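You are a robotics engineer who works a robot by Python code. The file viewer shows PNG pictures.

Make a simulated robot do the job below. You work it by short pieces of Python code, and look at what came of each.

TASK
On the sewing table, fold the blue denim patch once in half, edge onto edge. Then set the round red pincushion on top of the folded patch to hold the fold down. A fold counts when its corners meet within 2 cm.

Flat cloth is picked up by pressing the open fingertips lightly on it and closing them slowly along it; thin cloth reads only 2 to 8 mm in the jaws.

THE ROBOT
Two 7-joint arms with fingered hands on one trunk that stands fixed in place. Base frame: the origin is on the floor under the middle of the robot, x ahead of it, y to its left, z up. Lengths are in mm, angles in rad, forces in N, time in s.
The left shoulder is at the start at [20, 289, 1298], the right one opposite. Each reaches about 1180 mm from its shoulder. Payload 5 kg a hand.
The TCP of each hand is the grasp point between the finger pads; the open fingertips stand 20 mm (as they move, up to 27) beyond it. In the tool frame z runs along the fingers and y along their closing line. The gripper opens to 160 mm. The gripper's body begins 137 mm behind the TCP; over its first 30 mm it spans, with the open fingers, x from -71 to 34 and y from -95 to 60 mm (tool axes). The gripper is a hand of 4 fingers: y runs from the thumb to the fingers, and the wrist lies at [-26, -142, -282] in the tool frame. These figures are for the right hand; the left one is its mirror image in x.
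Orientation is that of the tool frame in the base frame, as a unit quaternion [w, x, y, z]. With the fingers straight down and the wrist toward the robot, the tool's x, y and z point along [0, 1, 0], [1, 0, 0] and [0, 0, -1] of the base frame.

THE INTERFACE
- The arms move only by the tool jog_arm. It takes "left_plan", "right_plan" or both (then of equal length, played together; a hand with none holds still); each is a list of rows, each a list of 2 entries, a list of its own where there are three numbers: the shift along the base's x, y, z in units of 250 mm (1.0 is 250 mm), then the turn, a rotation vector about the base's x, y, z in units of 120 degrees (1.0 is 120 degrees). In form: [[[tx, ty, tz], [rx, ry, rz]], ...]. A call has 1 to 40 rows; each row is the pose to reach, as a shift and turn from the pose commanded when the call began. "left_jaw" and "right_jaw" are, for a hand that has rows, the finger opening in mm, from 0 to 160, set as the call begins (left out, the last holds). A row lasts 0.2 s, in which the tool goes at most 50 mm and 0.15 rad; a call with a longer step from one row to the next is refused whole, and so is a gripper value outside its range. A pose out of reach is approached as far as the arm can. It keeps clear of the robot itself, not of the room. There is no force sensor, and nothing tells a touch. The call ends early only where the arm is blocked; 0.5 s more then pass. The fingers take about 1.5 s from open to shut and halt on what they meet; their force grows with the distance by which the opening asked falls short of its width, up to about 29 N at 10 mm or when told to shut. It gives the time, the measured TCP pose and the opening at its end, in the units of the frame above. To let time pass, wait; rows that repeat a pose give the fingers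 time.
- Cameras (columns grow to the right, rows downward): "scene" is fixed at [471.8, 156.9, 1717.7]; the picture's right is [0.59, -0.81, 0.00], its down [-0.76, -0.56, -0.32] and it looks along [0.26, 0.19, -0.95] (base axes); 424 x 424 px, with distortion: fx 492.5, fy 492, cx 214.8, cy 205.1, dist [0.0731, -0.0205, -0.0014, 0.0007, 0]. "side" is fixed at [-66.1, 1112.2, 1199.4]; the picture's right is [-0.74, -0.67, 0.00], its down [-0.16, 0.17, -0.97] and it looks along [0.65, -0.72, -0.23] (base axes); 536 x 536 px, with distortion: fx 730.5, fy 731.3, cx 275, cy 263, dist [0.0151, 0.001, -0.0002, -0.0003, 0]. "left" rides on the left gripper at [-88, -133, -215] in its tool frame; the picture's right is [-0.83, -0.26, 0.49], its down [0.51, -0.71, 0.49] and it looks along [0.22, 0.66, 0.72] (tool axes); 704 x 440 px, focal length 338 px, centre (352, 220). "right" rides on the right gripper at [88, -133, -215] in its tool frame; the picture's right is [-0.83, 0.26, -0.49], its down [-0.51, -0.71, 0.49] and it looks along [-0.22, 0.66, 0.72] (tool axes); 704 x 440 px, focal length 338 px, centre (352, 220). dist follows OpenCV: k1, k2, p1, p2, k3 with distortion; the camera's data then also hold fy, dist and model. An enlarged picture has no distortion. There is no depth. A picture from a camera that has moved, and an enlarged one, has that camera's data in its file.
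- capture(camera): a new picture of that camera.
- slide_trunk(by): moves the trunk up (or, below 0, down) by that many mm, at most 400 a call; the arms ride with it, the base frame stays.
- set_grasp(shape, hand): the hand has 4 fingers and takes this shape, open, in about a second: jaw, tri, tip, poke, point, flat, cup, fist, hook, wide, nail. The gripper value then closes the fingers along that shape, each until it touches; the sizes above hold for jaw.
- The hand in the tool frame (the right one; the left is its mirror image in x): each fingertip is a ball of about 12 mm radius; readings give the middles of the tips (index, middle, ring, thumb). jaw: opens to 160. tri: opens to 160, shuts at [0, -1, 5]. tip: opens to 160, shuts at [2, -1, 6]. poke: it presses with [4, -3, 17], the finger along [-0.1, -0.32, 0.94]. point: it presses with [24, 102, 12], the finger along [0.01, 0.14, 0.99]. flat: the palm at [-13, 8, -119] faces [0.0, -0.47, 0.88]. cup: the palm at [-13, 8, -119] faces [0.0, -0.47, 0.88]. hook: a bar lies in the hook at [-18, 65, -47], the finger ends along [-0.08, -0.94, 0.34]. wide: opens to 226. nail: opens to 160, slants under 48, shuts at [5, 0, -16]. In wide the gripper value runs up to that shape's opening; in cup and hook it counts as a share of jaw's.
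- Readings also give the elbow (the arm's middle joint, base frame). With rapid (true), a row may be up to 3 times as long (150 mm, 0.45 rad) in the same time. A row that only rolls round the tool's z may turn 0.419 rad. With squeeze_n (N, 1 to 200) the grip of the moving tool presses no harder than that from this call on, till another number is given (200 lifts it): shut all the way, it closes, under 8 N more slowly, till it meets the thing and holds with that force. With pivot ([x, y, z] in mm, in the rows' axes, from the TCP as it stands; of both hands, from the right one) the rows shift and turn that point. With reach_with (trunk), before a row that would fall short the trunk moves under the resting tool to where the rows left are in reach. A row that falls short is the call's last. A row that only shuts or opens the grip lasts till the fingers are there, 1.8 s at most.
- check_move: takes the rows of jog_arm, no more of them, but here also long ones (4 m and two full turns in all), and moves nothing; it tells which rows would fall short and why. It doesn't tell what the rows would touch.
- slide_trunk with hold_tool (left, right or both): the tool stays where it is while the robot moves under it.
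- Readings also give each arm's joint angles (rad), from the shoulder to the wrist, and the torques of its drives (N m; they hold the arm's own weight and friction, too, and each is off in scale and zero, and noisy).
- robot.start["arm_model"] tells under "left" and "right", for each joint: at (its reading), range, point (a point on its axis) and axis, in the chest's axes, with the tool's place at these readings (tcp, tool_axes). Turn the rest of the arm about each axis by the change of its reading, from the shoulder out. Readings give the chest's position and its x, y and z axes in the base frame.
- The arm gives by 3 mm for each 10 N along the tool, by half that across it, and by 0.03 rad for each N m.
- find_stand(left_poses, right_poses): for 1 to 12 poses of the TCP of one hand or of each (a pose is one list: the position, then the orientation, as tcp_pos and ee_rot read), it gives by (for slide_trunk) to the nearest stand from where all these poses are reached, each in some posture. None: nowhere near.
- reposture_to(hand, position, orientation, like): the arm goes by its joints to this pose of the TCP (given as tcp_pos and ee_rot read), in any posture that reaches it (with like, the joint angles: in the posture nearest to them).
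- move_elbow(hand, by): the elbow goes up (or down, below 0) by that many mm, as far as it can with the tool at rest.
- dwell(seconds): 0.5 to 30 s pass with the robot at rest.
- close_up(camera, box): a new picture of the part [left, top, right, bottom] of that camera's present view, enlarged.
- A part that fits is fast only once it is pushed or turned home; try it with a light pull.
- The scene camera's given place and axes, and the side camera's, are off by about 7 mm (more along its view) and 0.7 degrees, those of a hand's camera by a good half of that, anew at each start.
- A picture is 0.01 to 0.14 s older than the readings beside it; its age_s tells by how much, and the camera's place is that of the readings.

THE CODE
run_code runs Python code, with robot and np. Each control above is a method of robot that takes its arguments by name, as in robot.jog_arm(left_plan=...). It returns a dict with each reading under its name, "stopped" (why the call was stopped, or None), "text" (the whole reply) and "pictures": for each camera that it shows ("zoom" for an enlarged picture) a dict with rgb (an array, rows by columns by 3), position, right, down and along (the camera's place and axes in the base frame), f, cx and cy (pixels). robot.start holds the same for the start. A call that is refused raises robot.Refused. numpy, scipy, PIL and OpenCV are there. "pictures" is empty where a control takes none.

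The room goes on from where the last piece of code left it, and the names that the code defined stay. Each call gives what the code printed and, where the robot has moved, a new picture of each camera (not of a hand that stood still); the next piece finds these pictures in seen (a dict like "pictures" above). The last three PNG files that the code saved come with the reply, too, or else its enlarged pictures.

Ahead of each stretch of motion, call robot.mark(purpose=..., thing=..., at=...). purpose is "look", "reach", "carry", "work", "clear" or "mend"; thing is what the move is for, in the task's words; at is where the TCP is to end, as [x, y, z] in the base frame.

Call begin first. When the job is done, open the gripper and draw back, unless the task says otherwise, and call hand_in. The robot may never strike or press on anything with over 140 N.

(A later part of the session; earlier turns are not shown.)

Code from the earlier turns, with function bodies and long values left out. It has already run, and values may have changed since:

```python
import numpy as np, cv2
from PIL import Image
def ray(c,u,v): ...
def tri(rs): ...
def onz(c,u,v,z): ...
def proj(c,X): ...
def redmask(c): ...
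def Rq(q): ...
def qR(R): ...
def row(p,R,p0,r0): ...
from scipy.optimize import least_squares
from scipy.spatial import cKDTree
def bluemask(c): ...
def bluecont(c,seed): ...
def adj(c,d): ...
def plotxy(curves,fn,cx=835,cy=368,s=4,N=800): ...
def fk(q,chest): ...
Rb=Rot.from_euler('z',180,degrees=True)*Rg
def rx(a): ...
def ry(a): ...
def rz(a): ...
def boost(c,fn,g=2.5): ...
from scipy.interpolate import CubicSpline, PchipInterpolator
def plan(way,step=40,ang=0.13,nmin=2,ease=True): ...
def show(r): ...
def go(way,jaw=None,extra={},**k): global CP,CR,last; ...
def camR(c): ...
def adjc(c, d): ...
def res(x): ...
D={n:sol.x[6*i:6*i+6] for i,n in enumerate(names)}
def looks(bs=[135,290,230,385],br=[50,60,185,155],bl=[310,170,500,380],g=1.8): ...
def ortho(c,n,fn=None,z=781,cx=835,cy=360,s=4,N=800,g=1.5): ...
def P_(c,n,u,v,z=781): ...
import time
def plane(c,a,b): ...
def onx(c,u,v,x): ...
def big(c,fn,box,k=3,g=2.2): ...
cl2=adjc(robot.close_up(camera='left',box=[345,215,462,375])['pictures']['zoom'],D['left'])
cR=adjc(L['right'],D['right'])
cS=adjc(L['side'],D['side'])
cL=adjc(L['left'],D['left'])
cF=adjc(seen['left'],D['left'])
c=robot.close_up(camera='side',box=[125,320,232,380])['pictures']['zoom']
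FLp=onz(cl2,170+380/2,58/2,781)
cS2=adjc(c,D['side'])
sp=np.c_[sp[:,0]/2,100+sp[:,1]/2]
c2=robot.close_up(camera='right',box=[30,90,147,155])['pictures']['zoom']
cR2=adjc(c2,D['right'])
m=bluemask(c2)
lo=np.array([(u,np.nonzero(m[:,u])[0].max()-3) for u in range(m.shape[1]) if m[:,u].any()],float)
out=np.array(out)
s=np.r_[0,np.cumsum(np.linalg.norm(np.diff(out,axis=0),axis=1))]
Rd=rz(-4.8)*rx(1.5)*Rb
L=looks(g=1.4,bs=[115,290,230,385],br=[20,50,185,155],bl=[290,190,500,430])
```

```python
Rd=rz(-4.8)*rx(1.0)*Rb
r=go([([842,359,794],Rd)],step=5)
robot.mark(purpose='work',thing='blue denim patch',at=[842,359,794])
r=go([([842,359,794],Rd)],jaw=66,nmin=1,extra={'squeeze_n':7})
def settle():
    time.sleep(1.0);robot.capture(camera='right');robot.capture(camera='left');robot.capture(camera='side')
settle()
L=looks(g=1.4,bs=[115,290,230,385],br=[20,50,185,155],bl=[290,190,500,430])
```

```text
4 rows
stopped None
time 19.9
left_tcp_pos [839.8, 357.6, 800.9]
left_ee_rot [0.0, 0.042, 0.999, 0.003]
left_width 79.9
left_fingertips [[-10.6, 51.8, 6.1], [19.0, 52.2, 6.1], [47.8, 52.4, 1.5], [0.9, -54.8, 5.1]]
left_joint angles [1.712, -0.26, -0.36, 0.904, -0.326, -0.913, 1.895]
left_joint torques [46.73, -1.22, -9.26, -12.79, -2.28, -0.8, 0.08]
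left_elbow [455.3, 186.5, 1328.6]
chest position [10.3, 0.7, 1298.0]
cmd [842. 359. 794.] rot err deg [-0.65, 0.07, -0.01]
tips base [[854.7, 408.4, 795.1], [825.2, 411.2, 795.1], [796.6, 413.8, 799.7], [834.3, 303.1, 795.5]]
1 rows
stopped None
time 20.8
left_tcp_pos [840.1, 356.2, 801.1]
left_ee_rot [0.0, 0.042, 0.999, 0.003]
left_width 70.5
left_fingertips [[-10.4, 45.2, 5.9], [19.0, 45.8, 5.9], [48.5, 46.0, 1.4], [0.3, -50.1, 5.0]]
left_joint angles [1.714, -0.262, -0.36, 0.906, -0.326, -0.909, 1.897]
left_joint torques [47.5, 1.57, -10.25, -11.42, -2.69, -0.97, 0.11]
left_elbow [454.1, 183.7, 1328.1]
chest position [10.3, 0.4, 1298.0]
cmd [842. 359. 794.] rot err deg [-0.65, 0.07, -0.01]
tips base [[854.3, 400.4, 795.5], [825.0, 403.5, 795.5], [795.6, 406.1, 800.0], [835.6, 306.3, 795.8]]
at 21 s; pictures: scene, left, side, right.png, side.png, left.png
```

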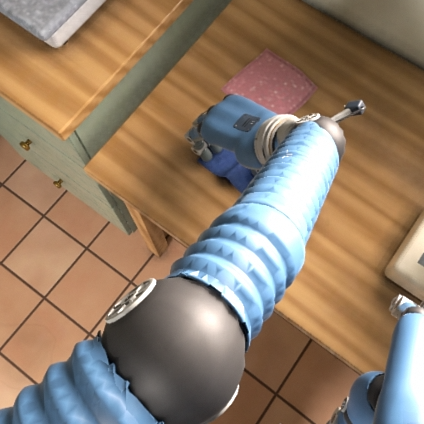

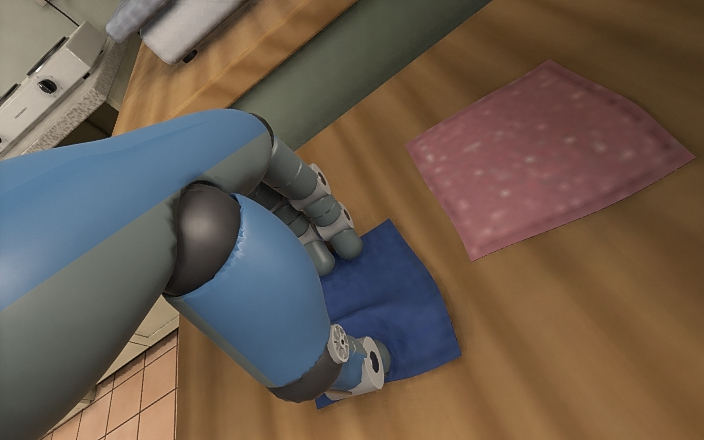

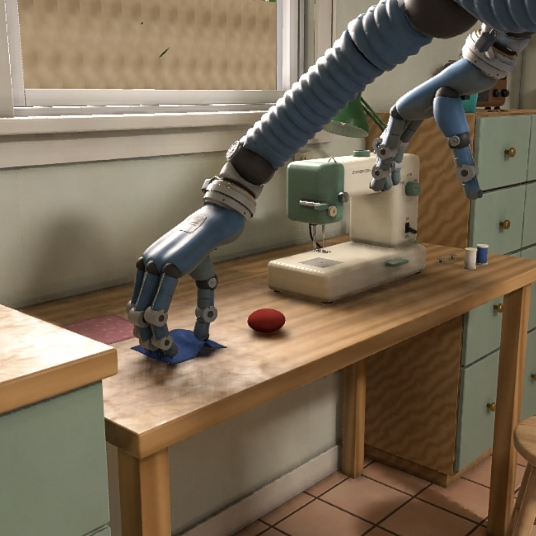

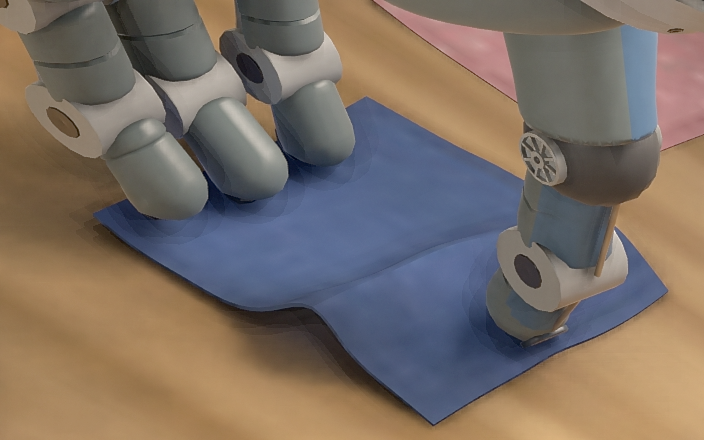

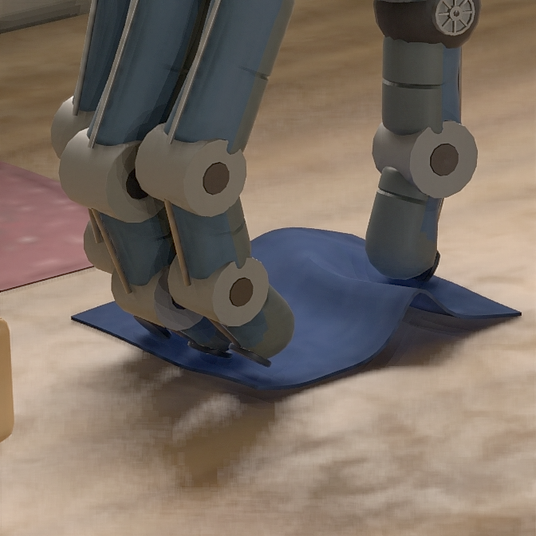

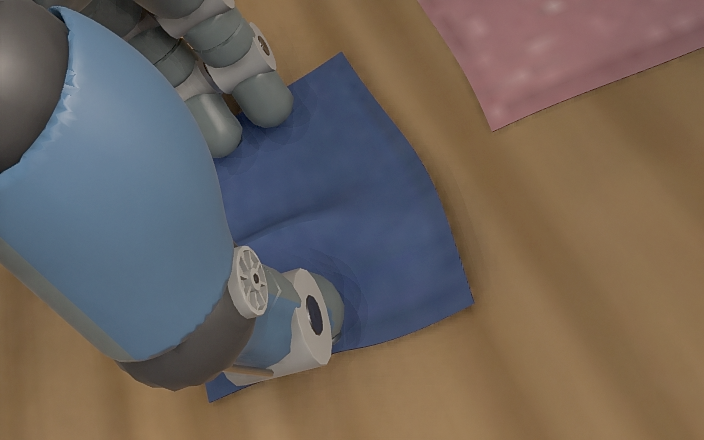

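```python
r=go([([842,359,794],Rd)],jaw=50,nmin=1,extra={'squeeze_n':9})
settle()
L=looks(g=1.4,bs=[115,290,230,385],br=[20,50,185,155],bl=[290,190,500,430])
```

```text
1 rows
stopped None
time 21.6
left_tcp_pos [840.1, 356.7, 800.8]
left_ee_rot [0.001, 0.041, 0.999, 0.004]
left_width 52.3
left_fingertips [[-10.0, 34.6, 6.3], [19.0, 38.2, 6.6], [48.5, 34.9, 0.6], [0.0, -36.3, 4.6]]
left_joint angles [1.712, -0.264, -0.361, 0.906, -0.328, -0.909, 1.901]
left_joint torques [47.19, 0.39, -10.95, -12.82, -2.59, -1.22, 0.07]
left_elbow [457.1, 182.7, 1327.7]
chest position [10.4, 0.4, 1298.0]
cmd [842. 359. 794.] rot err deg [-0.54, -0.05, 0.1]
tips base [[852.9, 390.4, 794.8], [824.3, 396.4, 794.5], [794.6, 395.5, 800.4], [837.1, 320.6, 795.9]]
at 22 s; pictures: scene, left, side, right.png, side.png, left.png
```

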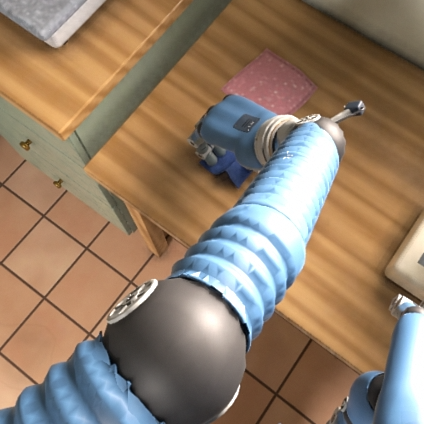

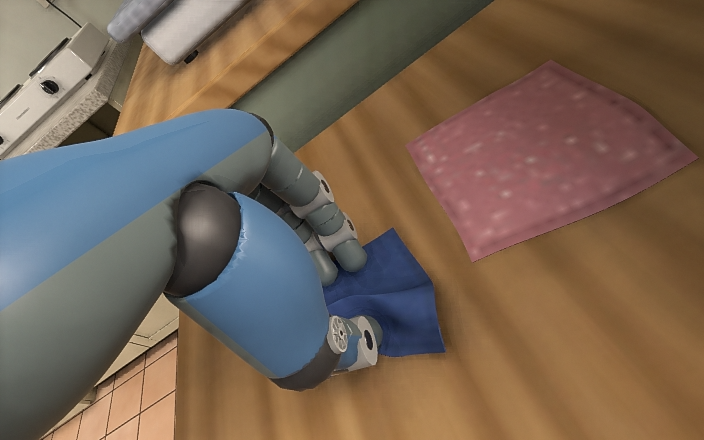

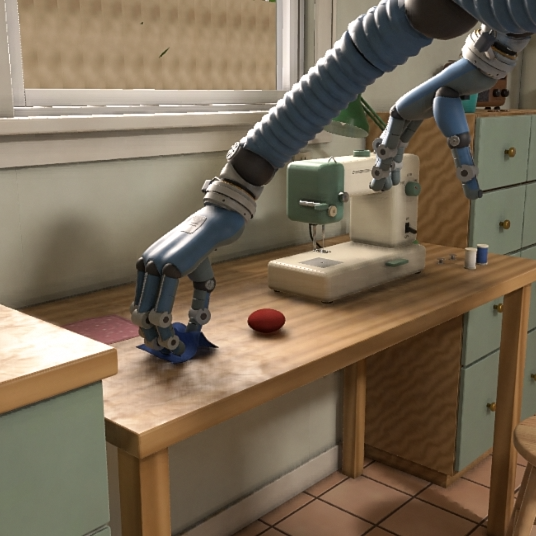

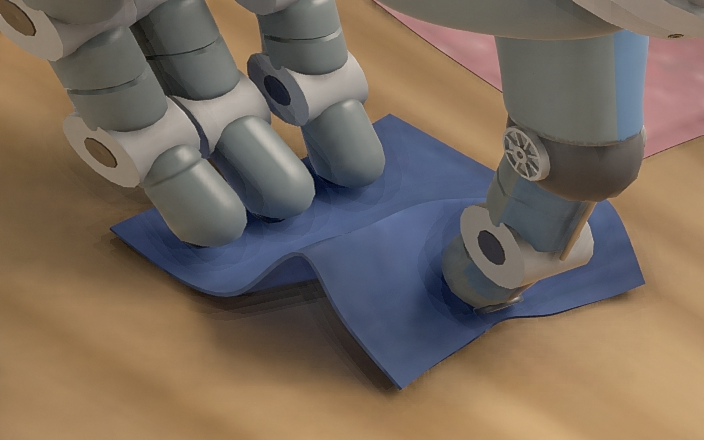

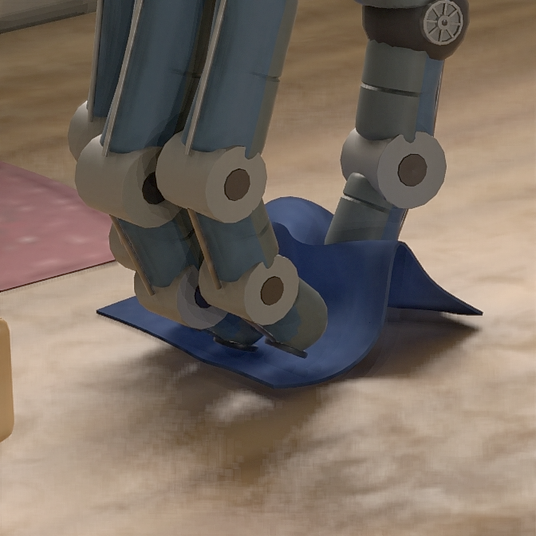

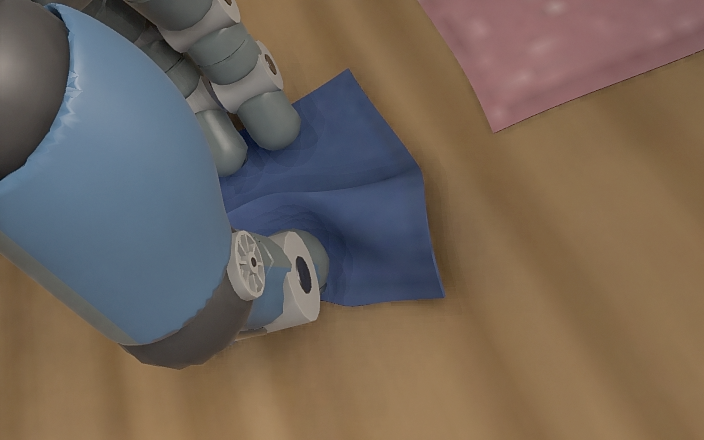

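```python
c1=robot.close_up(camera='right',box=[35,95,135,160])['pictures']['zoom'];c1a=adjc(c1,D['right'])
c2=robot.close_up(camera='side',box=[133,310,223,375])['pictures']['zoom'];c2a=adjc(c2,D['side'])
c3=robot.close_up(camera='left',box=[315,220,460,370])['pictures']['zoom'];c3a=adjc(c3,D['left'])
def gridimg(c,fn,box,k=2,g=2.0):
    l,t,r_,b=box;a=((c['rgb'][t:b,l:r_]/255.)**(1/g)*255).astype(np.uint8)
    Image.fromarray(cv2.resize(a,None,fx=k,fy=k,interpolation=cv2.INTER_CUBIC)).save(fn)
gridimg(c1,'a.png',(0,0,704,440),1.5);gridimg(c2,'b.png',(0,80,536,450));gridimg(c3,'c.png',(120,0,600,440))
```

```text
at 22 s; pictures: a.png, b.png, c.png
```

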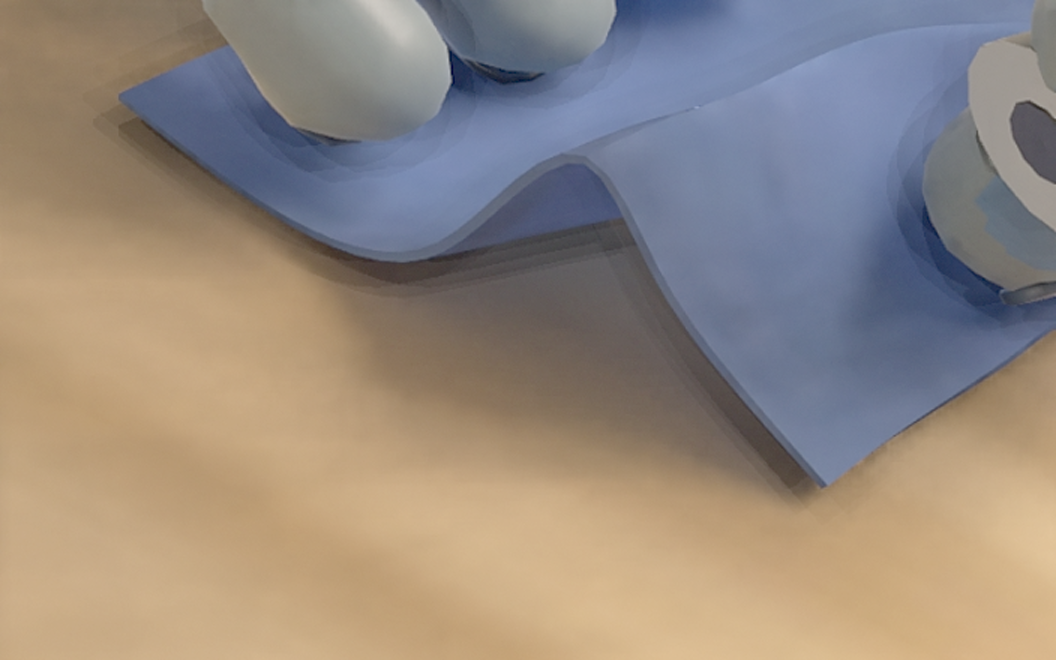

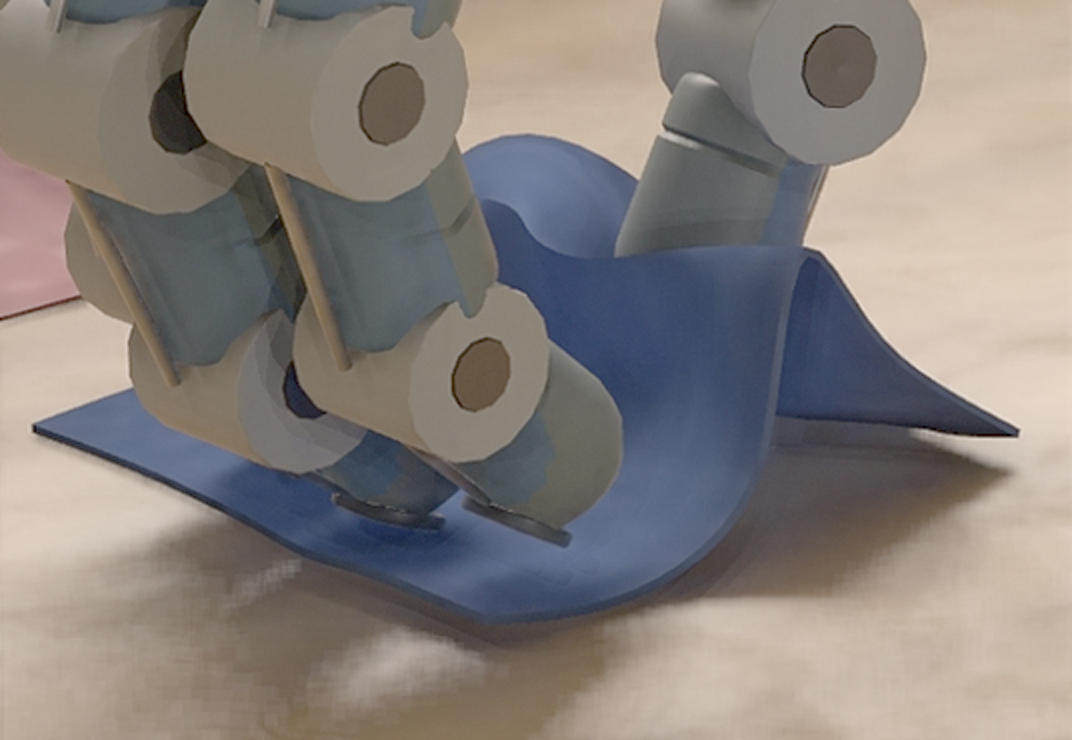

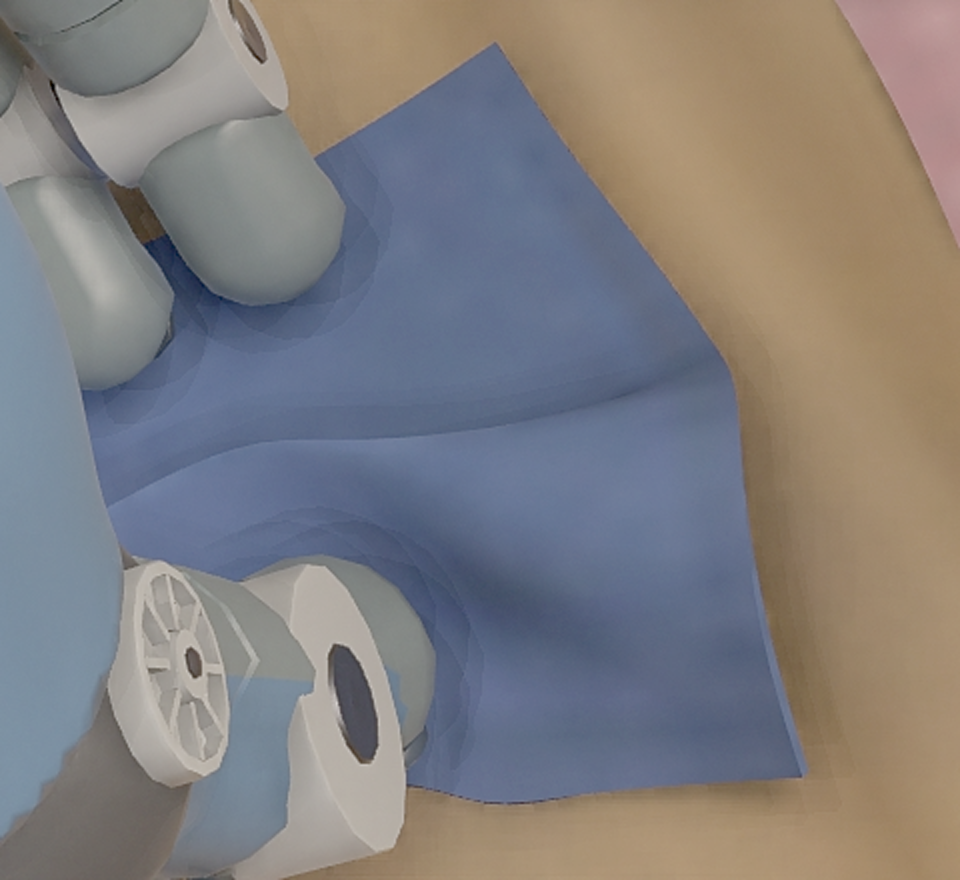

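```python
ra=np.array([(121,98),(170,136),(230,182),(290,222),(340,248),(385,258),(430,250),(470,228),(510,192),(545,167),(573,159),(598,172),(622,208),(645,255),(670,300),(710,357),(760,417),(824,485)],float)/1.5
sa=np.array([(488,619),(540,615),(600,603),(660,582),(705,553),(742,510),(765,455),(778,390),(787,325),(796,275),(811,250),(835,275),(862,318),(900,358),(950,396),(1018,431)],float);sa=np.c_[sa[:,0]/2,80+sa[:,1]/2]
def dens(p,n=400):
    t=np.r_[0,np.cumsum(np.linalg.norm(np.diff(p,axis=0),axis=1))];return CubicSpline(t,p)(np.linspace(0,t[-1],n))
def projN(c,P):
    r=P-c['position'];z=r@c['along'];return np.c_[c['cx']+c['f']*(r@c['right'])/z,c['cy']+c['f']*(r@c['down'])/z]
ta=cKDTree(dens(ra,2000));tb=cKDTree(dens(sa,2000))
A=tri([ray(c1a,*ra[0]),ray(c2a,*sa[0])]);B=tri([ray(c1a,*ra[-1]),ray(c2a,*sa[-1])]);C=tri([ray(c1a,*ra[10]),ray(c2a,*sa[10])]);print(A,B,C)
init=dens(np.array([A[0],[783,390,782],[783,368,784],[783,356,798],C[0],[783,332,797],B[0]]),40)
def rr(x):
    P=np.vstack([A[0],x.reshape(-1,3),B[0]]);d=np.linalg.norm(np.diff(P,axis=0),axis=1)
    return np.r_[ta.query(projN(c1a,P))[0],tb.query(projN(c2a,P))[0],(d-d.mean())*3,np.diff(P[:,0],2)*6,np.diff(P[:,1:],3,axis=0).ravel()*1.0]
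so=least_squares(rr,init[1:-1].ravel(),max_nfev=200);P=np.vstack([A[0],so.x.reshape(-1,3),B[0]])[::-1]
d=np.diff(P,axis=0);s=np.r_[0,np.cumsum(np.linalg.norm(d,axis=1))];an=np.degrees(np.unwrap(np.arctan2(d[:,2],d[:,1])))
print(np.c_[s,P,np.r_[an,0],np.r_[0,np.diff(an),0]])
cR=adjc(L['right'],D['right'])
print('FR',tri([ray(cR,644,283),ray(c3a,120+803/2,776/2)]),'FL',tri([ray(cR,390,114),ray(c3a,120+497/2,43/2)]))
```

```text
(array([778.3, 415.7, 784.8]), [0.3, 0.3]) (array([779.5, 318.2, 784.8]), [0.1, 0.1]) (array([782.2, 353.7, 819.6]), [0.2, 0.2])
[[   0.   779.5  318.2  784.8   31.2    0. ]
 [   3.8  779.6  321.5  786.7   33.4    2.2]
 [   7.6  779.7  324.7  788.8   35.3    1.9]
 [  11.3  779.9  327.7  791.    37.2    1.9]
 [  15.   780.1  330.6  793.2   39.3    2.1]
 [  18.6  780.4  333.4  795.5   41.4    2.1]
 [  22.2  780.7  336.1  797.8   44.     2.6]
 [  25.8  781.   338.6  800.3   47.     3. ]
 [  29.2  781.5  341.   802.8   50.6    3.6]
 [  32.6  781.9  343.1  805.4   55.3    4.7]
 [  35.9  782.3  345.   808.1   60.2    4.9]
 [  39.3  782.6  346.6  811.    63.8    3.6]
 [  42.6  782.8  348.1  814.    61.4   -2.4]
 [  46.   783.   349.7  816.9   41.2  -20.2]
 [  48.9  783.3  351.9  818.8  -17.4  -58.6]
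 [  51.4  784.   354.3  818.1  -76.6  -59.2]
 [  54.   785.1  354.8  815.9 -109.5  -32.9]
 [  56.8  786.3  353.9  813.5 -101.6    7.8]
 [  59.8  787.4  353.4  810.8  -94.7    6.9]
 [  62.8  788.2  353.2  807.9 -103.7   -9. ]
 [  64.5  788.2  352.8  806.2 -274.6 -170.9]
 [  68.   787.5  353.   809.7 -287.6  -13. ]
 [  72.4  786.   354.3  813.6 -339.9  -52.2]
 [  76.   783.9  357.1  814.6 -406.7  -66.8]
 [  80.2  781.8  359.6  812.  -421.6  -14.9]
 [  85.1  779.9  361.7  808.  -423.7   -2.1]
 [  90.1  778.3  363.8  803.8 -421.6    2.1]
 [  95.   777.   366.1  799.7 -416.7    4.9]
 [  99.8  775.9  368.6  795.8 -410.5    6.1]
 [ 104.6  775.1  371.6  792.1 -402.7    7.9]
 [ 109.2  774.5  375.   789.  -392.    10.7]
 [ 113.9  774.2  379.   786.5 -380.8   11.2]
 [ 118.6  774.2  383.4  784.9 -372.1    8.6]
 [ 123.3  774.4  388.   783.9 -366.2    5.9]
 [ 128.   774.9  392.6  783.4 -362.3    3.9]
 [ 132.7  775.5  397.3  783.2 -358.9    3.4]
 [ 137.4  776.1  401.9  783.3 -356.2    2.7]
 [ 142.1  776.8  406.5  783.6 -353.7    2.5]
 [ 146.7  777.6  411.1  784.1 -351.4    2.2]
 [ 151.4  778.3  415.7  784.8    0.     0. ]]
FR (array([880.7, 292.5, 783.6]), [1.1, 1.1]) FL (array([892.9, 405.7, 777.9]), [0.2, 0.2])
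at 22 s; pictures: none, as the robot has not moved
```

```python
robot.mark(purpose='mend',thing='blue denim patch',at=[842,359,794])
r=go([([842,359,794],Rd)],jaw=88,nmin=1,extra={'squeeze_n':12})
settle()
L=looks(g=1.4,bs=[115,290,230,385],br=[20,50,185,155],bl=[290,190,500,430])
```

```text
1 rows
stopped None
time 23.7
left_tcp_pos [840.2, 355.9, 801.2]
left_ee_rot [0.001, 0.041, 0.999, 0.003]
left_width 80.7
left_fingertips [[-9.5, 52.0, 6.8], [19.1, 52.8, 5.8], [48.4, 52.1, -0.2], [0.4, -51.9, 5.1]]
left_joint angles [1.712, -0.262, -0.36, 0.906, -0.326, -0.909, 1.899]
left_joint torques [47.89, 1.8, -10.56, -12.12, -2.53, -1.12, 0.0]
left_elbow [454.8, 185.3, 1327.7]
chest position [10.2, 0.2, 1298.0]
cmd [842. 359. 794.] rot err deg [-0.66, -0.05, 0.1]
tips base [[853.9, 407.0, 794.7], [825.5, 410.1, 795.7], [796.2, 411.8, 801.6], [835.6, 304.2, 795.8]]
at 24 s; pictures: scene, left, side, right.png, side.png, left.png
```

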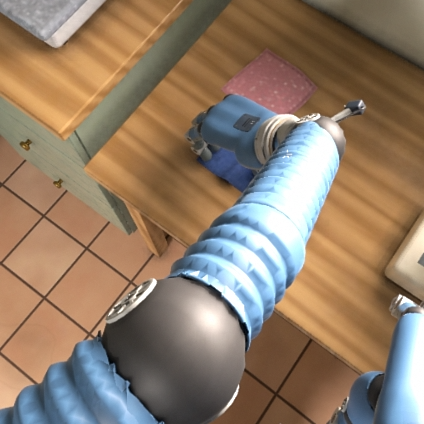

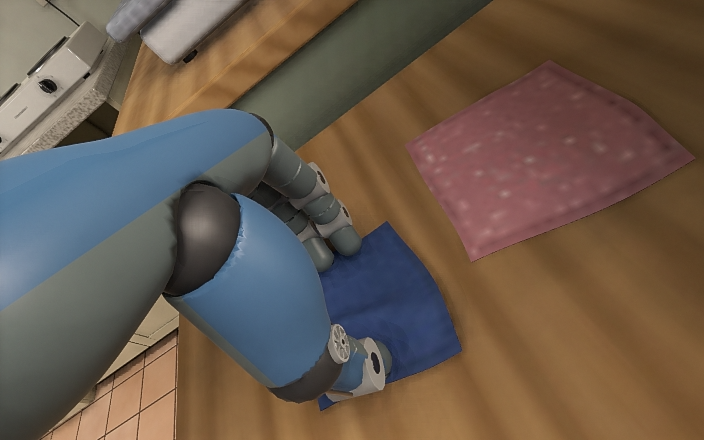

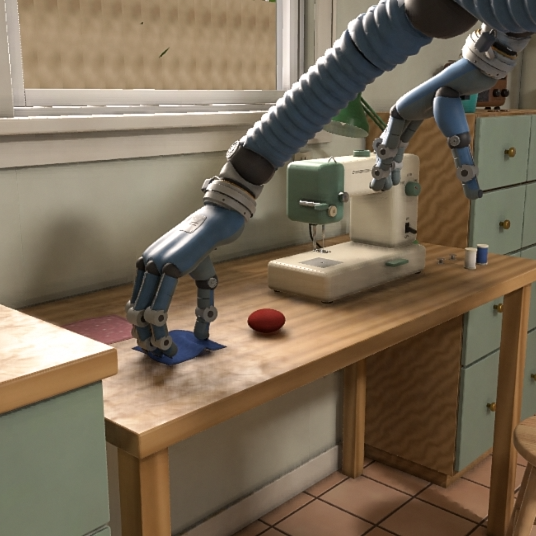

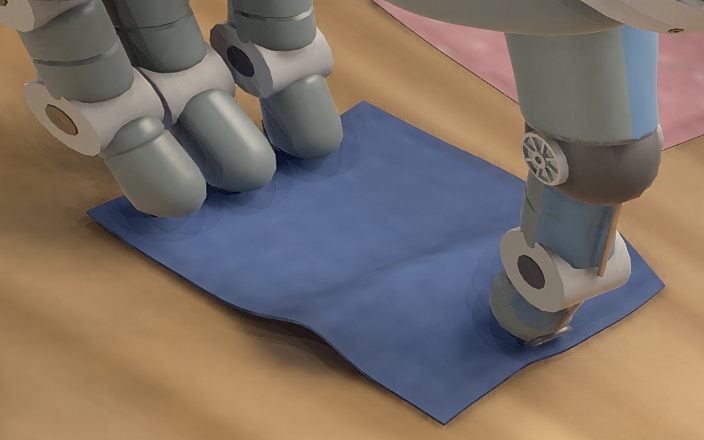

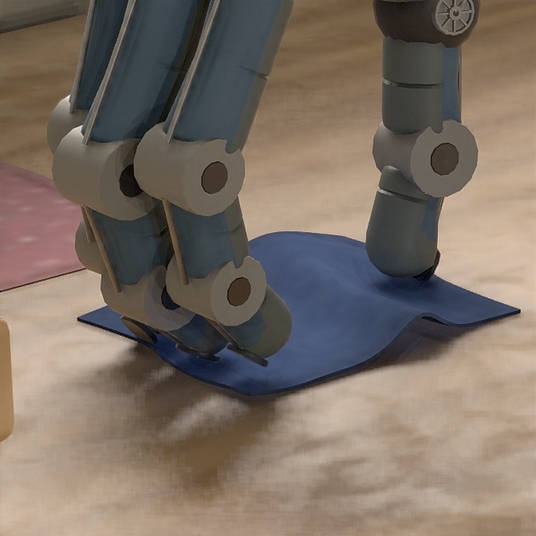

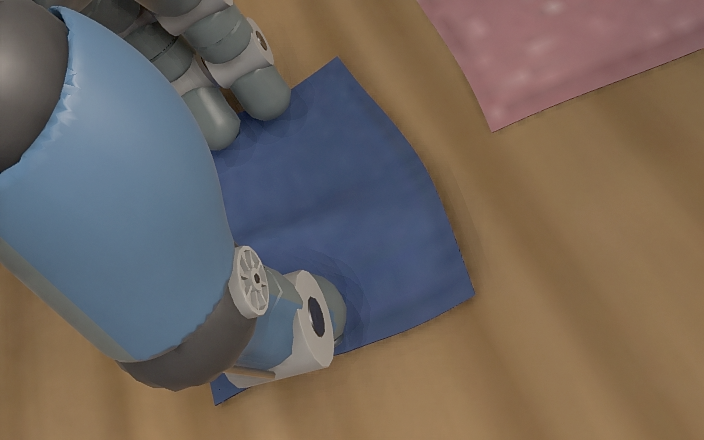

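```python
cR=adjc(L['right'],D['right']);cS=adjc(L['side'],D['side']);cL=adjc(L['left'],D['left'])
print('NL',tri([ray(cR,86,213),ray(cS,249,393)]),'NR',tri([ray(cR,444,424),ray(cS,521,310),ray(cL,216,405)]))
print('FR',tri([ray(cR,664,286),ray(cL,475,296)]),'FL',tri([ray(cS,77,318),ray(cL,337,57),ray(cR,363,100)]))
print('crest',tri([ray(cR,300,324),ray(cS,425,315)]))
ortho(L['left'],'left','a.png');ortho(L['right'],'right','b.png')
c=robot.close_up(camera='side',box=[125,315,232,380])['pictures']['zoom'];big(c,'c.png',(0,100,536,420),2)
```

```text
NL (array([780. , 424.9, 784.2]), [0.8, 0.8]) NR (array([778.6, 299.6, 780.6]), [2.0, 0.6, 2.1])
FR (array([889. , 287.3, 779.1]), [2.2, 2.2]) FL (array([890.3, 412.5, 780.2]), [1.2, 2.0, 1.4])
crest (array([775.8, 349.7, 793.6]), [0.4, 0.4])
at 24 s; pictures: a.png, b.png, c.png
```

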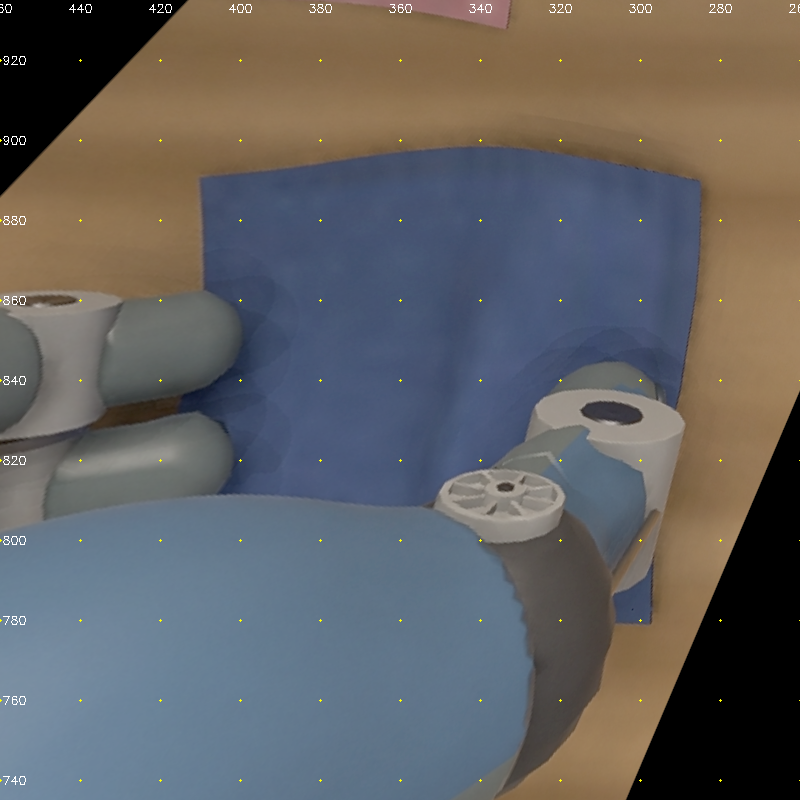

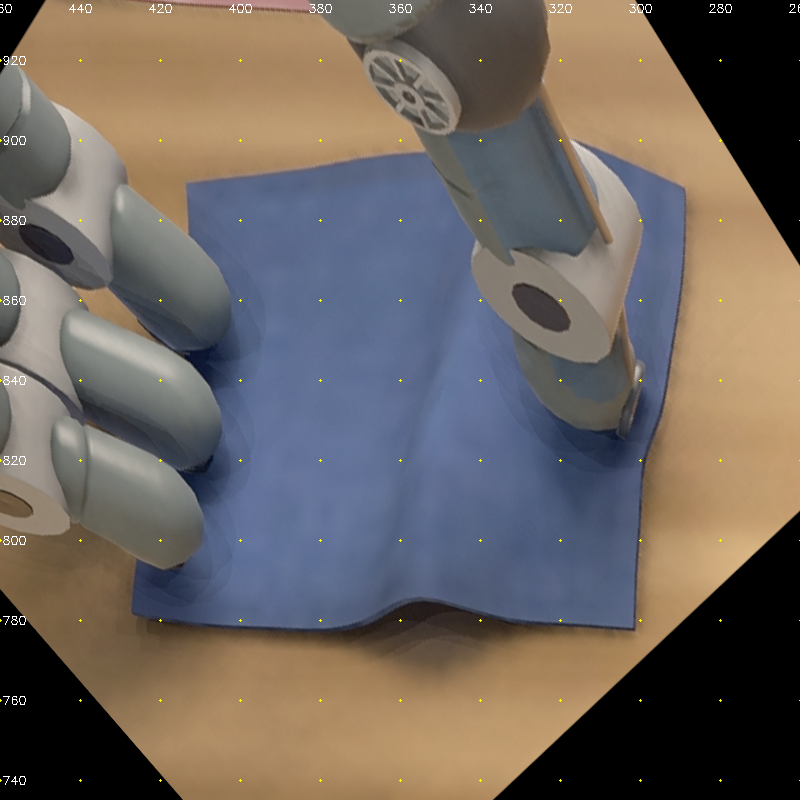

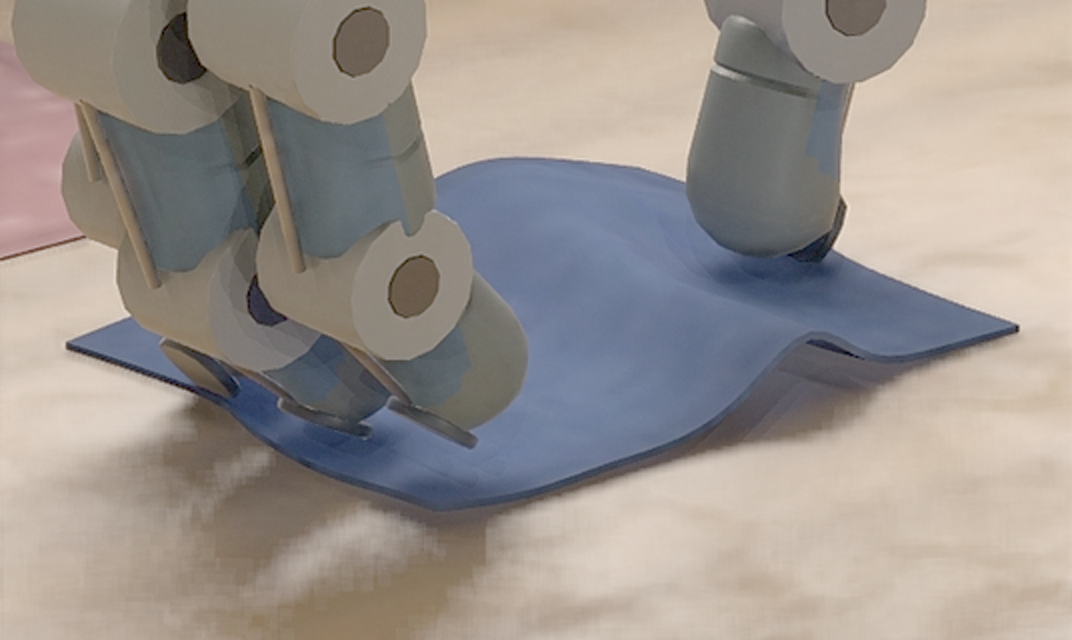

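```python
Re=rz(-3.5)*rx(0.3)*Rb
r=go([([841,360,817],Re)],step=10)
r=go([([840,365,815],Re),([840,365.5,806],Re),([840,365.5,793.5],Re)],jaw=29,step=5,extra={'squeeze_n':12})
settle()
L=looks(g=1.4,bs=[115,290,230,385],br=[20,50,185,155],bl=[290,190,500,430])
```

```text
3 rows
stopped None
time 25.2
left_tcp_pos [838.9, 358.9, 821.2]
left_ee_rot [0.002, 0.032, 0.999, 0.003]
left_width 84.7
left_fingertips [[-9.8, 56.0, 6.6], [19.1, 55.8, 6.2], [47.1, 56.3, 1.0], [-0.5, -57.0, 5.7]]
left_joint angles [1.749, -0.265, -0.358, 0.93, -0.316, -0.927, 1.897]
left_joint torques [52.76, 0.14, -11.65, -13.88, -2.86, -1.23, 0.05]
left_elbow [452.8, 185.7, 1345.2]
chest position [9.9, 0.6, 1298.2]
cmd [841. 360. 817.] rot err deg [0.04, -0.22, -0.17]
tips base [[852.3, 414.2, 815.0], [823.4, 415.8, 815.3], [795.5, 418.1, 820.4], [835.8, 302.0, 815.2]]
7 rows
stopped None
time 26.9
left_tcp_pos [837.8, 364.3, 800.6]
left_ee_rot [0.002, 0.031, 1.0, 0.002]
left_width 30.1
left_fingertips [[-10.4, 27.0, 6.5], [19.2, 27.7, 5.7], [48.4, 27.0, 1.2], [0.3, -28.4, 4.3]]
left_joint angles [1.71, -0.255, -0.367, 0.904, -0.316, -0.916, 1.902]
left_joint torques [46.97, 1.13, -9.54, -12.28, -2.36, -0.8, -0.02]
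left_elbow [456.4, 190.0, 1328.0]
chest position [10.0, -0.8, 1298.0]
cmd [840.  365.5 793.5] rot err deg [-0.08, -0.22, -0.05]
tips base [[849.9, 390.6, 794.3], [820.4, 393.2, 794.9], [791.2, 394.3, 799.3], [835.8, 336.0, 796.2]]
at 27 s; pictures: scene, left, side, right.png, side.png, left.png
```

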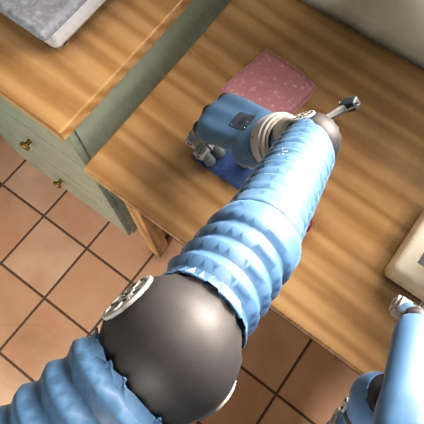

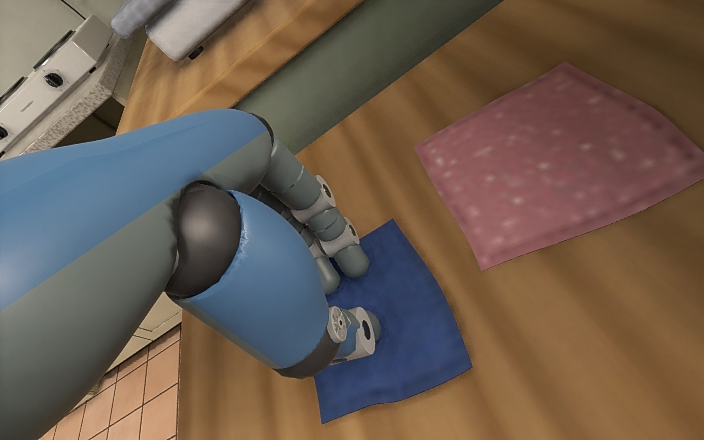

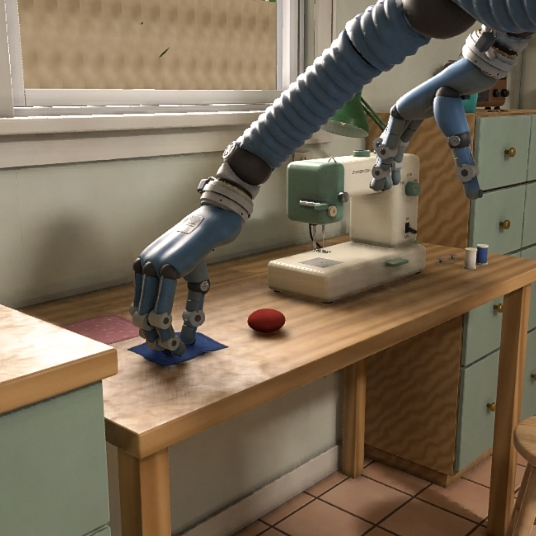

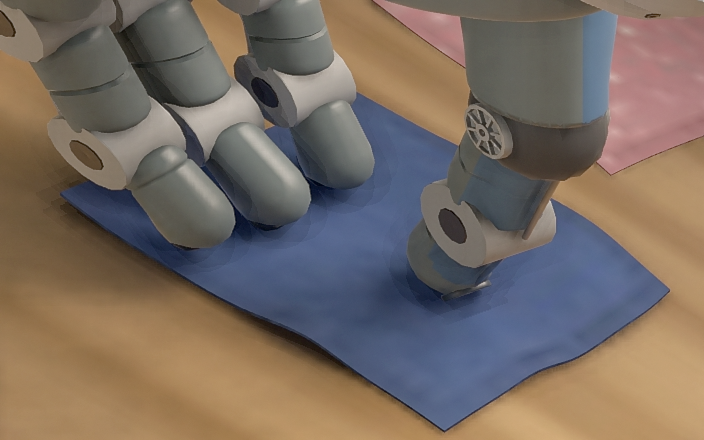

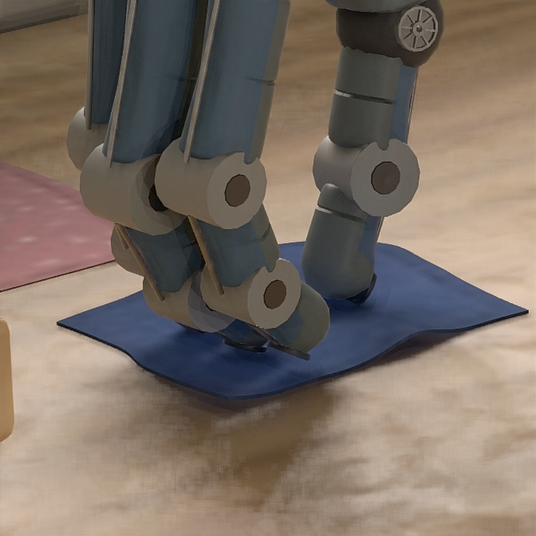

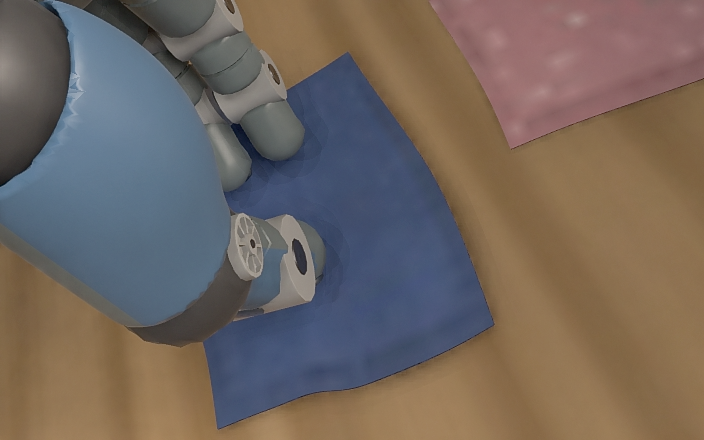

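```python
cR=adjc(L['right'],D['right']);cS=adjc(L['side'],D['side']);cL=adjc(L['left'],D['left'])
print('NL',tri([ray(cR,60,194),ray(cS,230,397)]),'NR',tri([ray(cR,444,431),ray(cS,528,310),ray(cL,218,429)]))
print('FR',tri([ray(cR,669,291),ray(cL,494,324)]),'FL',tri([ray(cS,56,323),ray(cL,349,52)]))
print('left edge',[onz(cS,u,v,781).round(1).tolist() for u,v in[(56,323),(95,337),(125,351),(140,366),(180,382)]])
ortho(L['left'],'left','a.png');ortho(L['right'],'right','b.png')
```

```text
NL (array([781.8, 432.3, 785.1]), [0.1, 0.1]) NR (array([777.1, 298.7, 781. ]), [0.2, 0.6, 0.8])
FR (array([890.2, 286.1, 779. ]), [0.5, 0.5]) FL (array([894. , 420.2, 780.6]), [0.2, 0.2])
left edge [[892.9, 420.8, 781.0], [870.9, 420.3, 781.0], [851.7, 422.0, 781.0], [836.0, 427.7, 781.0], [813.6, 428.1, 781.0]]
at 27 s; pictures: a.png, b.png
```

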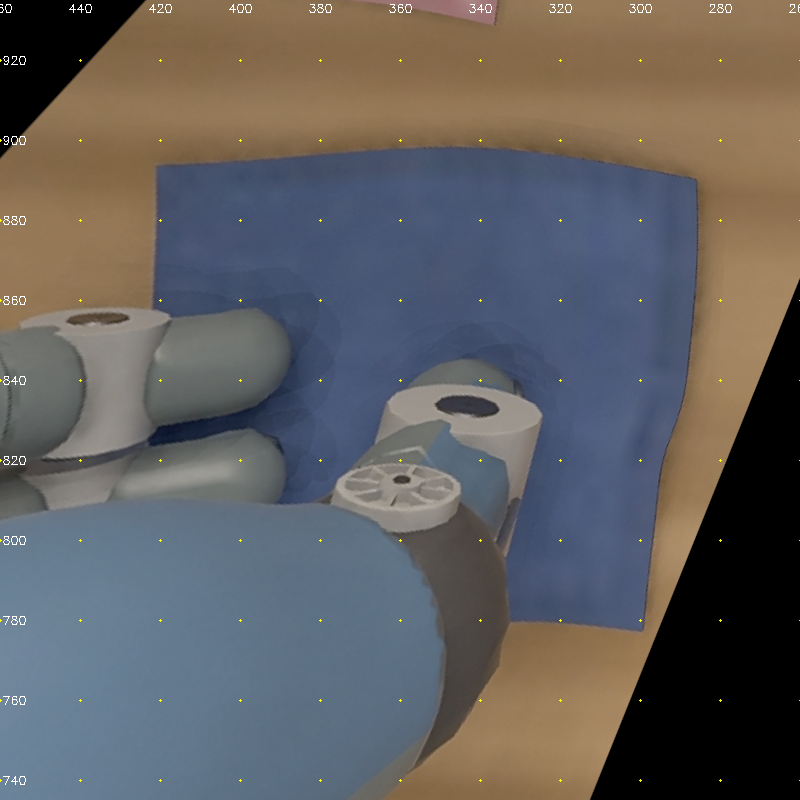

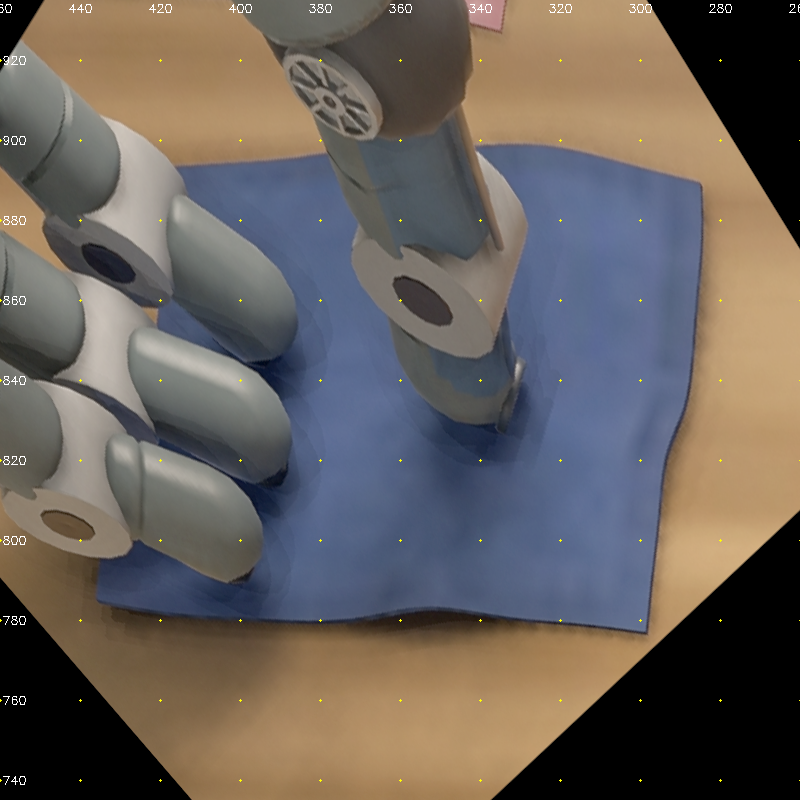

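```python
robot.mark(purpose='work',thing='blue denim patch',at=[840,365.5,793.5])
r=go([([840,365.5,793.5],Re)],jaw=16,nmin=1,extra={'squeeze_n':9})
settle()
L=looks(g=1.4,bs=[115,290,230,385],br=[20,50,185,155],bl=[290,190,500,430])
```

```text
1 rows
stopped None
time 27.7
left_tcp_pos [839.5, 364.3, 801.7]
left_ee_rot [0.003, 0.032, 0.999, 0.001]
left_width 19.5
left_fingertips [[-11.0, 21.2, 6.3], [20.2, 19.9, 5.5], [48.3, 21.2, 0.6], [-0.1, -23.9, 4.9]]
left_joint angles [1.712, -0.253, -0.365, 0.904, -0.314, -0.913, 1.901]
left_joint torques [46.48, 0.96, -10.18, -10.65, -2.66, -1.0, 0.12]
left_elbow [454.5, 190.1, 1325.4]
chest position [10.0, -0.8, 1297.9]
cmd [840.  365.5 793.5] rot err deg [-0.2, -0.33, -0.17]
tips base [[851.9, 384.8, 795.5], [820.6, 385.5, 796.1], [792.7, 388.5, 800.9], [838.1, 340.5, 796.7]]
at 28 s; pictures: scene, left, side, right.png, side.png, left.png
```

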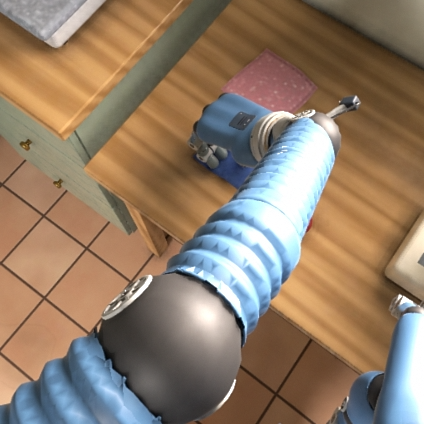

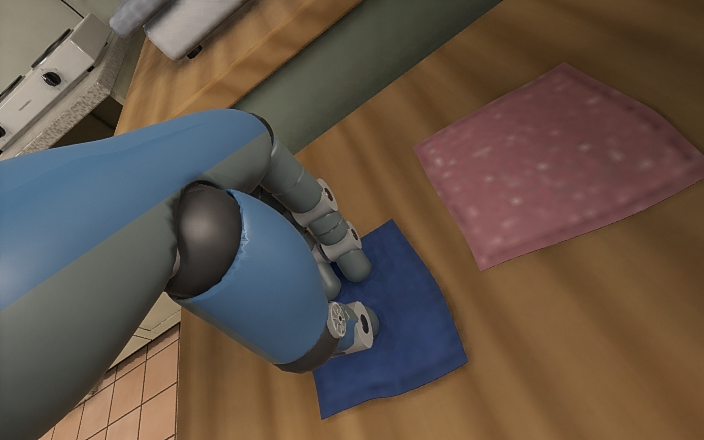

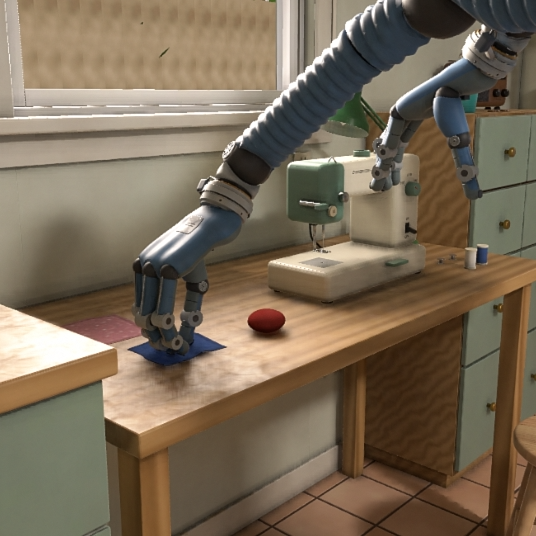

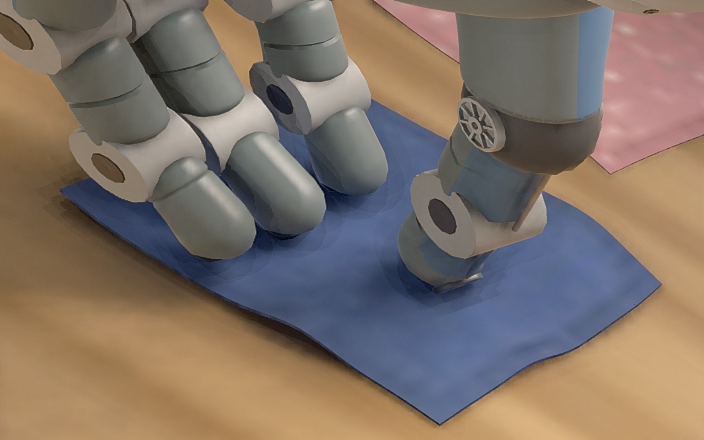

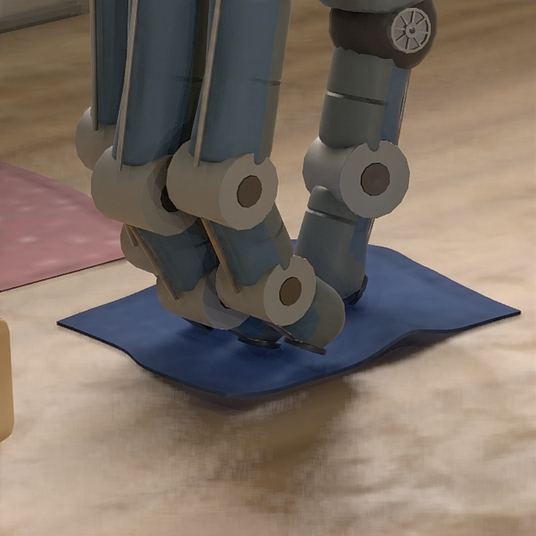

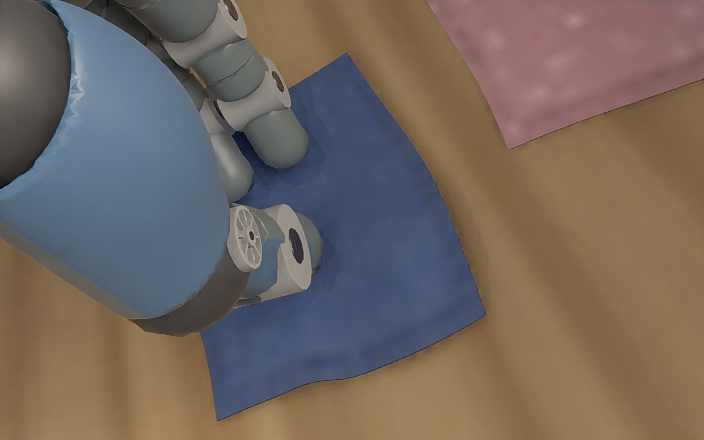

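```python
Rf=rz(-3.5)*rx(-2.7)*Rb
r=go([([840,365.5,793.5],Rf)],nmin=2)
r=go([([840,365.5,793.5],Rf)],jaw=4,nmin=1,extra={'squeeze_n':12})
settle()
L=looks(g=1.4,bs=[115,290,230,385],br=[20,50,185,155],bl=[290,190,500,430])
```

```text
2 rows
stopped None
time 28.8
left_tcp_pos [839.2, 366.2, 801.8]
left_ee_rot [0.0, 0.029, 0.999, -0.02]
left_width 13.3
left_fingertips [[-10.0, 18.7, 5.8], [19.6, 18.3, 6.4], [48.3, 14.6, 0.8], [0.3, -17.1, 3.6]]
left_joint angles [1.724, -0.227, -0.342, 0.909, -0.298, -0.902, 1.869]
left_joint torques [47.1, -0.82, -7.03, -12.17, -1.4, -0.45, -0.16]
left_elbow [456.1, 198.9, 1333.6]
chest position [10.0, -0.5, 1297.9]
cmd [840.  365.5 793.5] rot err deg [0.4, -0.09, 0.18]
tips base [[850.3, 384.0, 795.3], [820.7, 385.3, 794.7], [791.8, 383.5, 800.4], [837.9, 349.0, 798.9]]
1 rows
stopped None
time 29.8
left_tcp_pos [838.1, 366.1, 799.6]
left_ee_rot [0.001, 0.029, 0.999, -0.021]
left_width 7.4
left_fingertips [[-9.9, 12.9, 5.3], [19.2, 12.6, 4.7], [47.9, 13.2, 1.3], [-0.6, -8.6, 0.8]]
left_joint angles [1.724, -0.225, -0.34, 0.908, -0.297, -0.902, 1.868]
left_joint torques [47.59, -2.01, -7.88, -12.29, -1.57, -0.5, -0.01]
left_elbow [458.2, 199.6, 1330.9]
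chest position [10.2, -0.5, 1297.9]
cmd [840.  365.5 793.5] rot err deg [0.29, -0.2, 0.18]
tips base [[848.7, 378.2, 793.8], [819.7, 379.6, 794.3], [791.0, 382.0, 797.6], [838.2, 357.5, 799.2]]
at 30 s; pictures: scene, left, side, right.png, side.png, left.png
```

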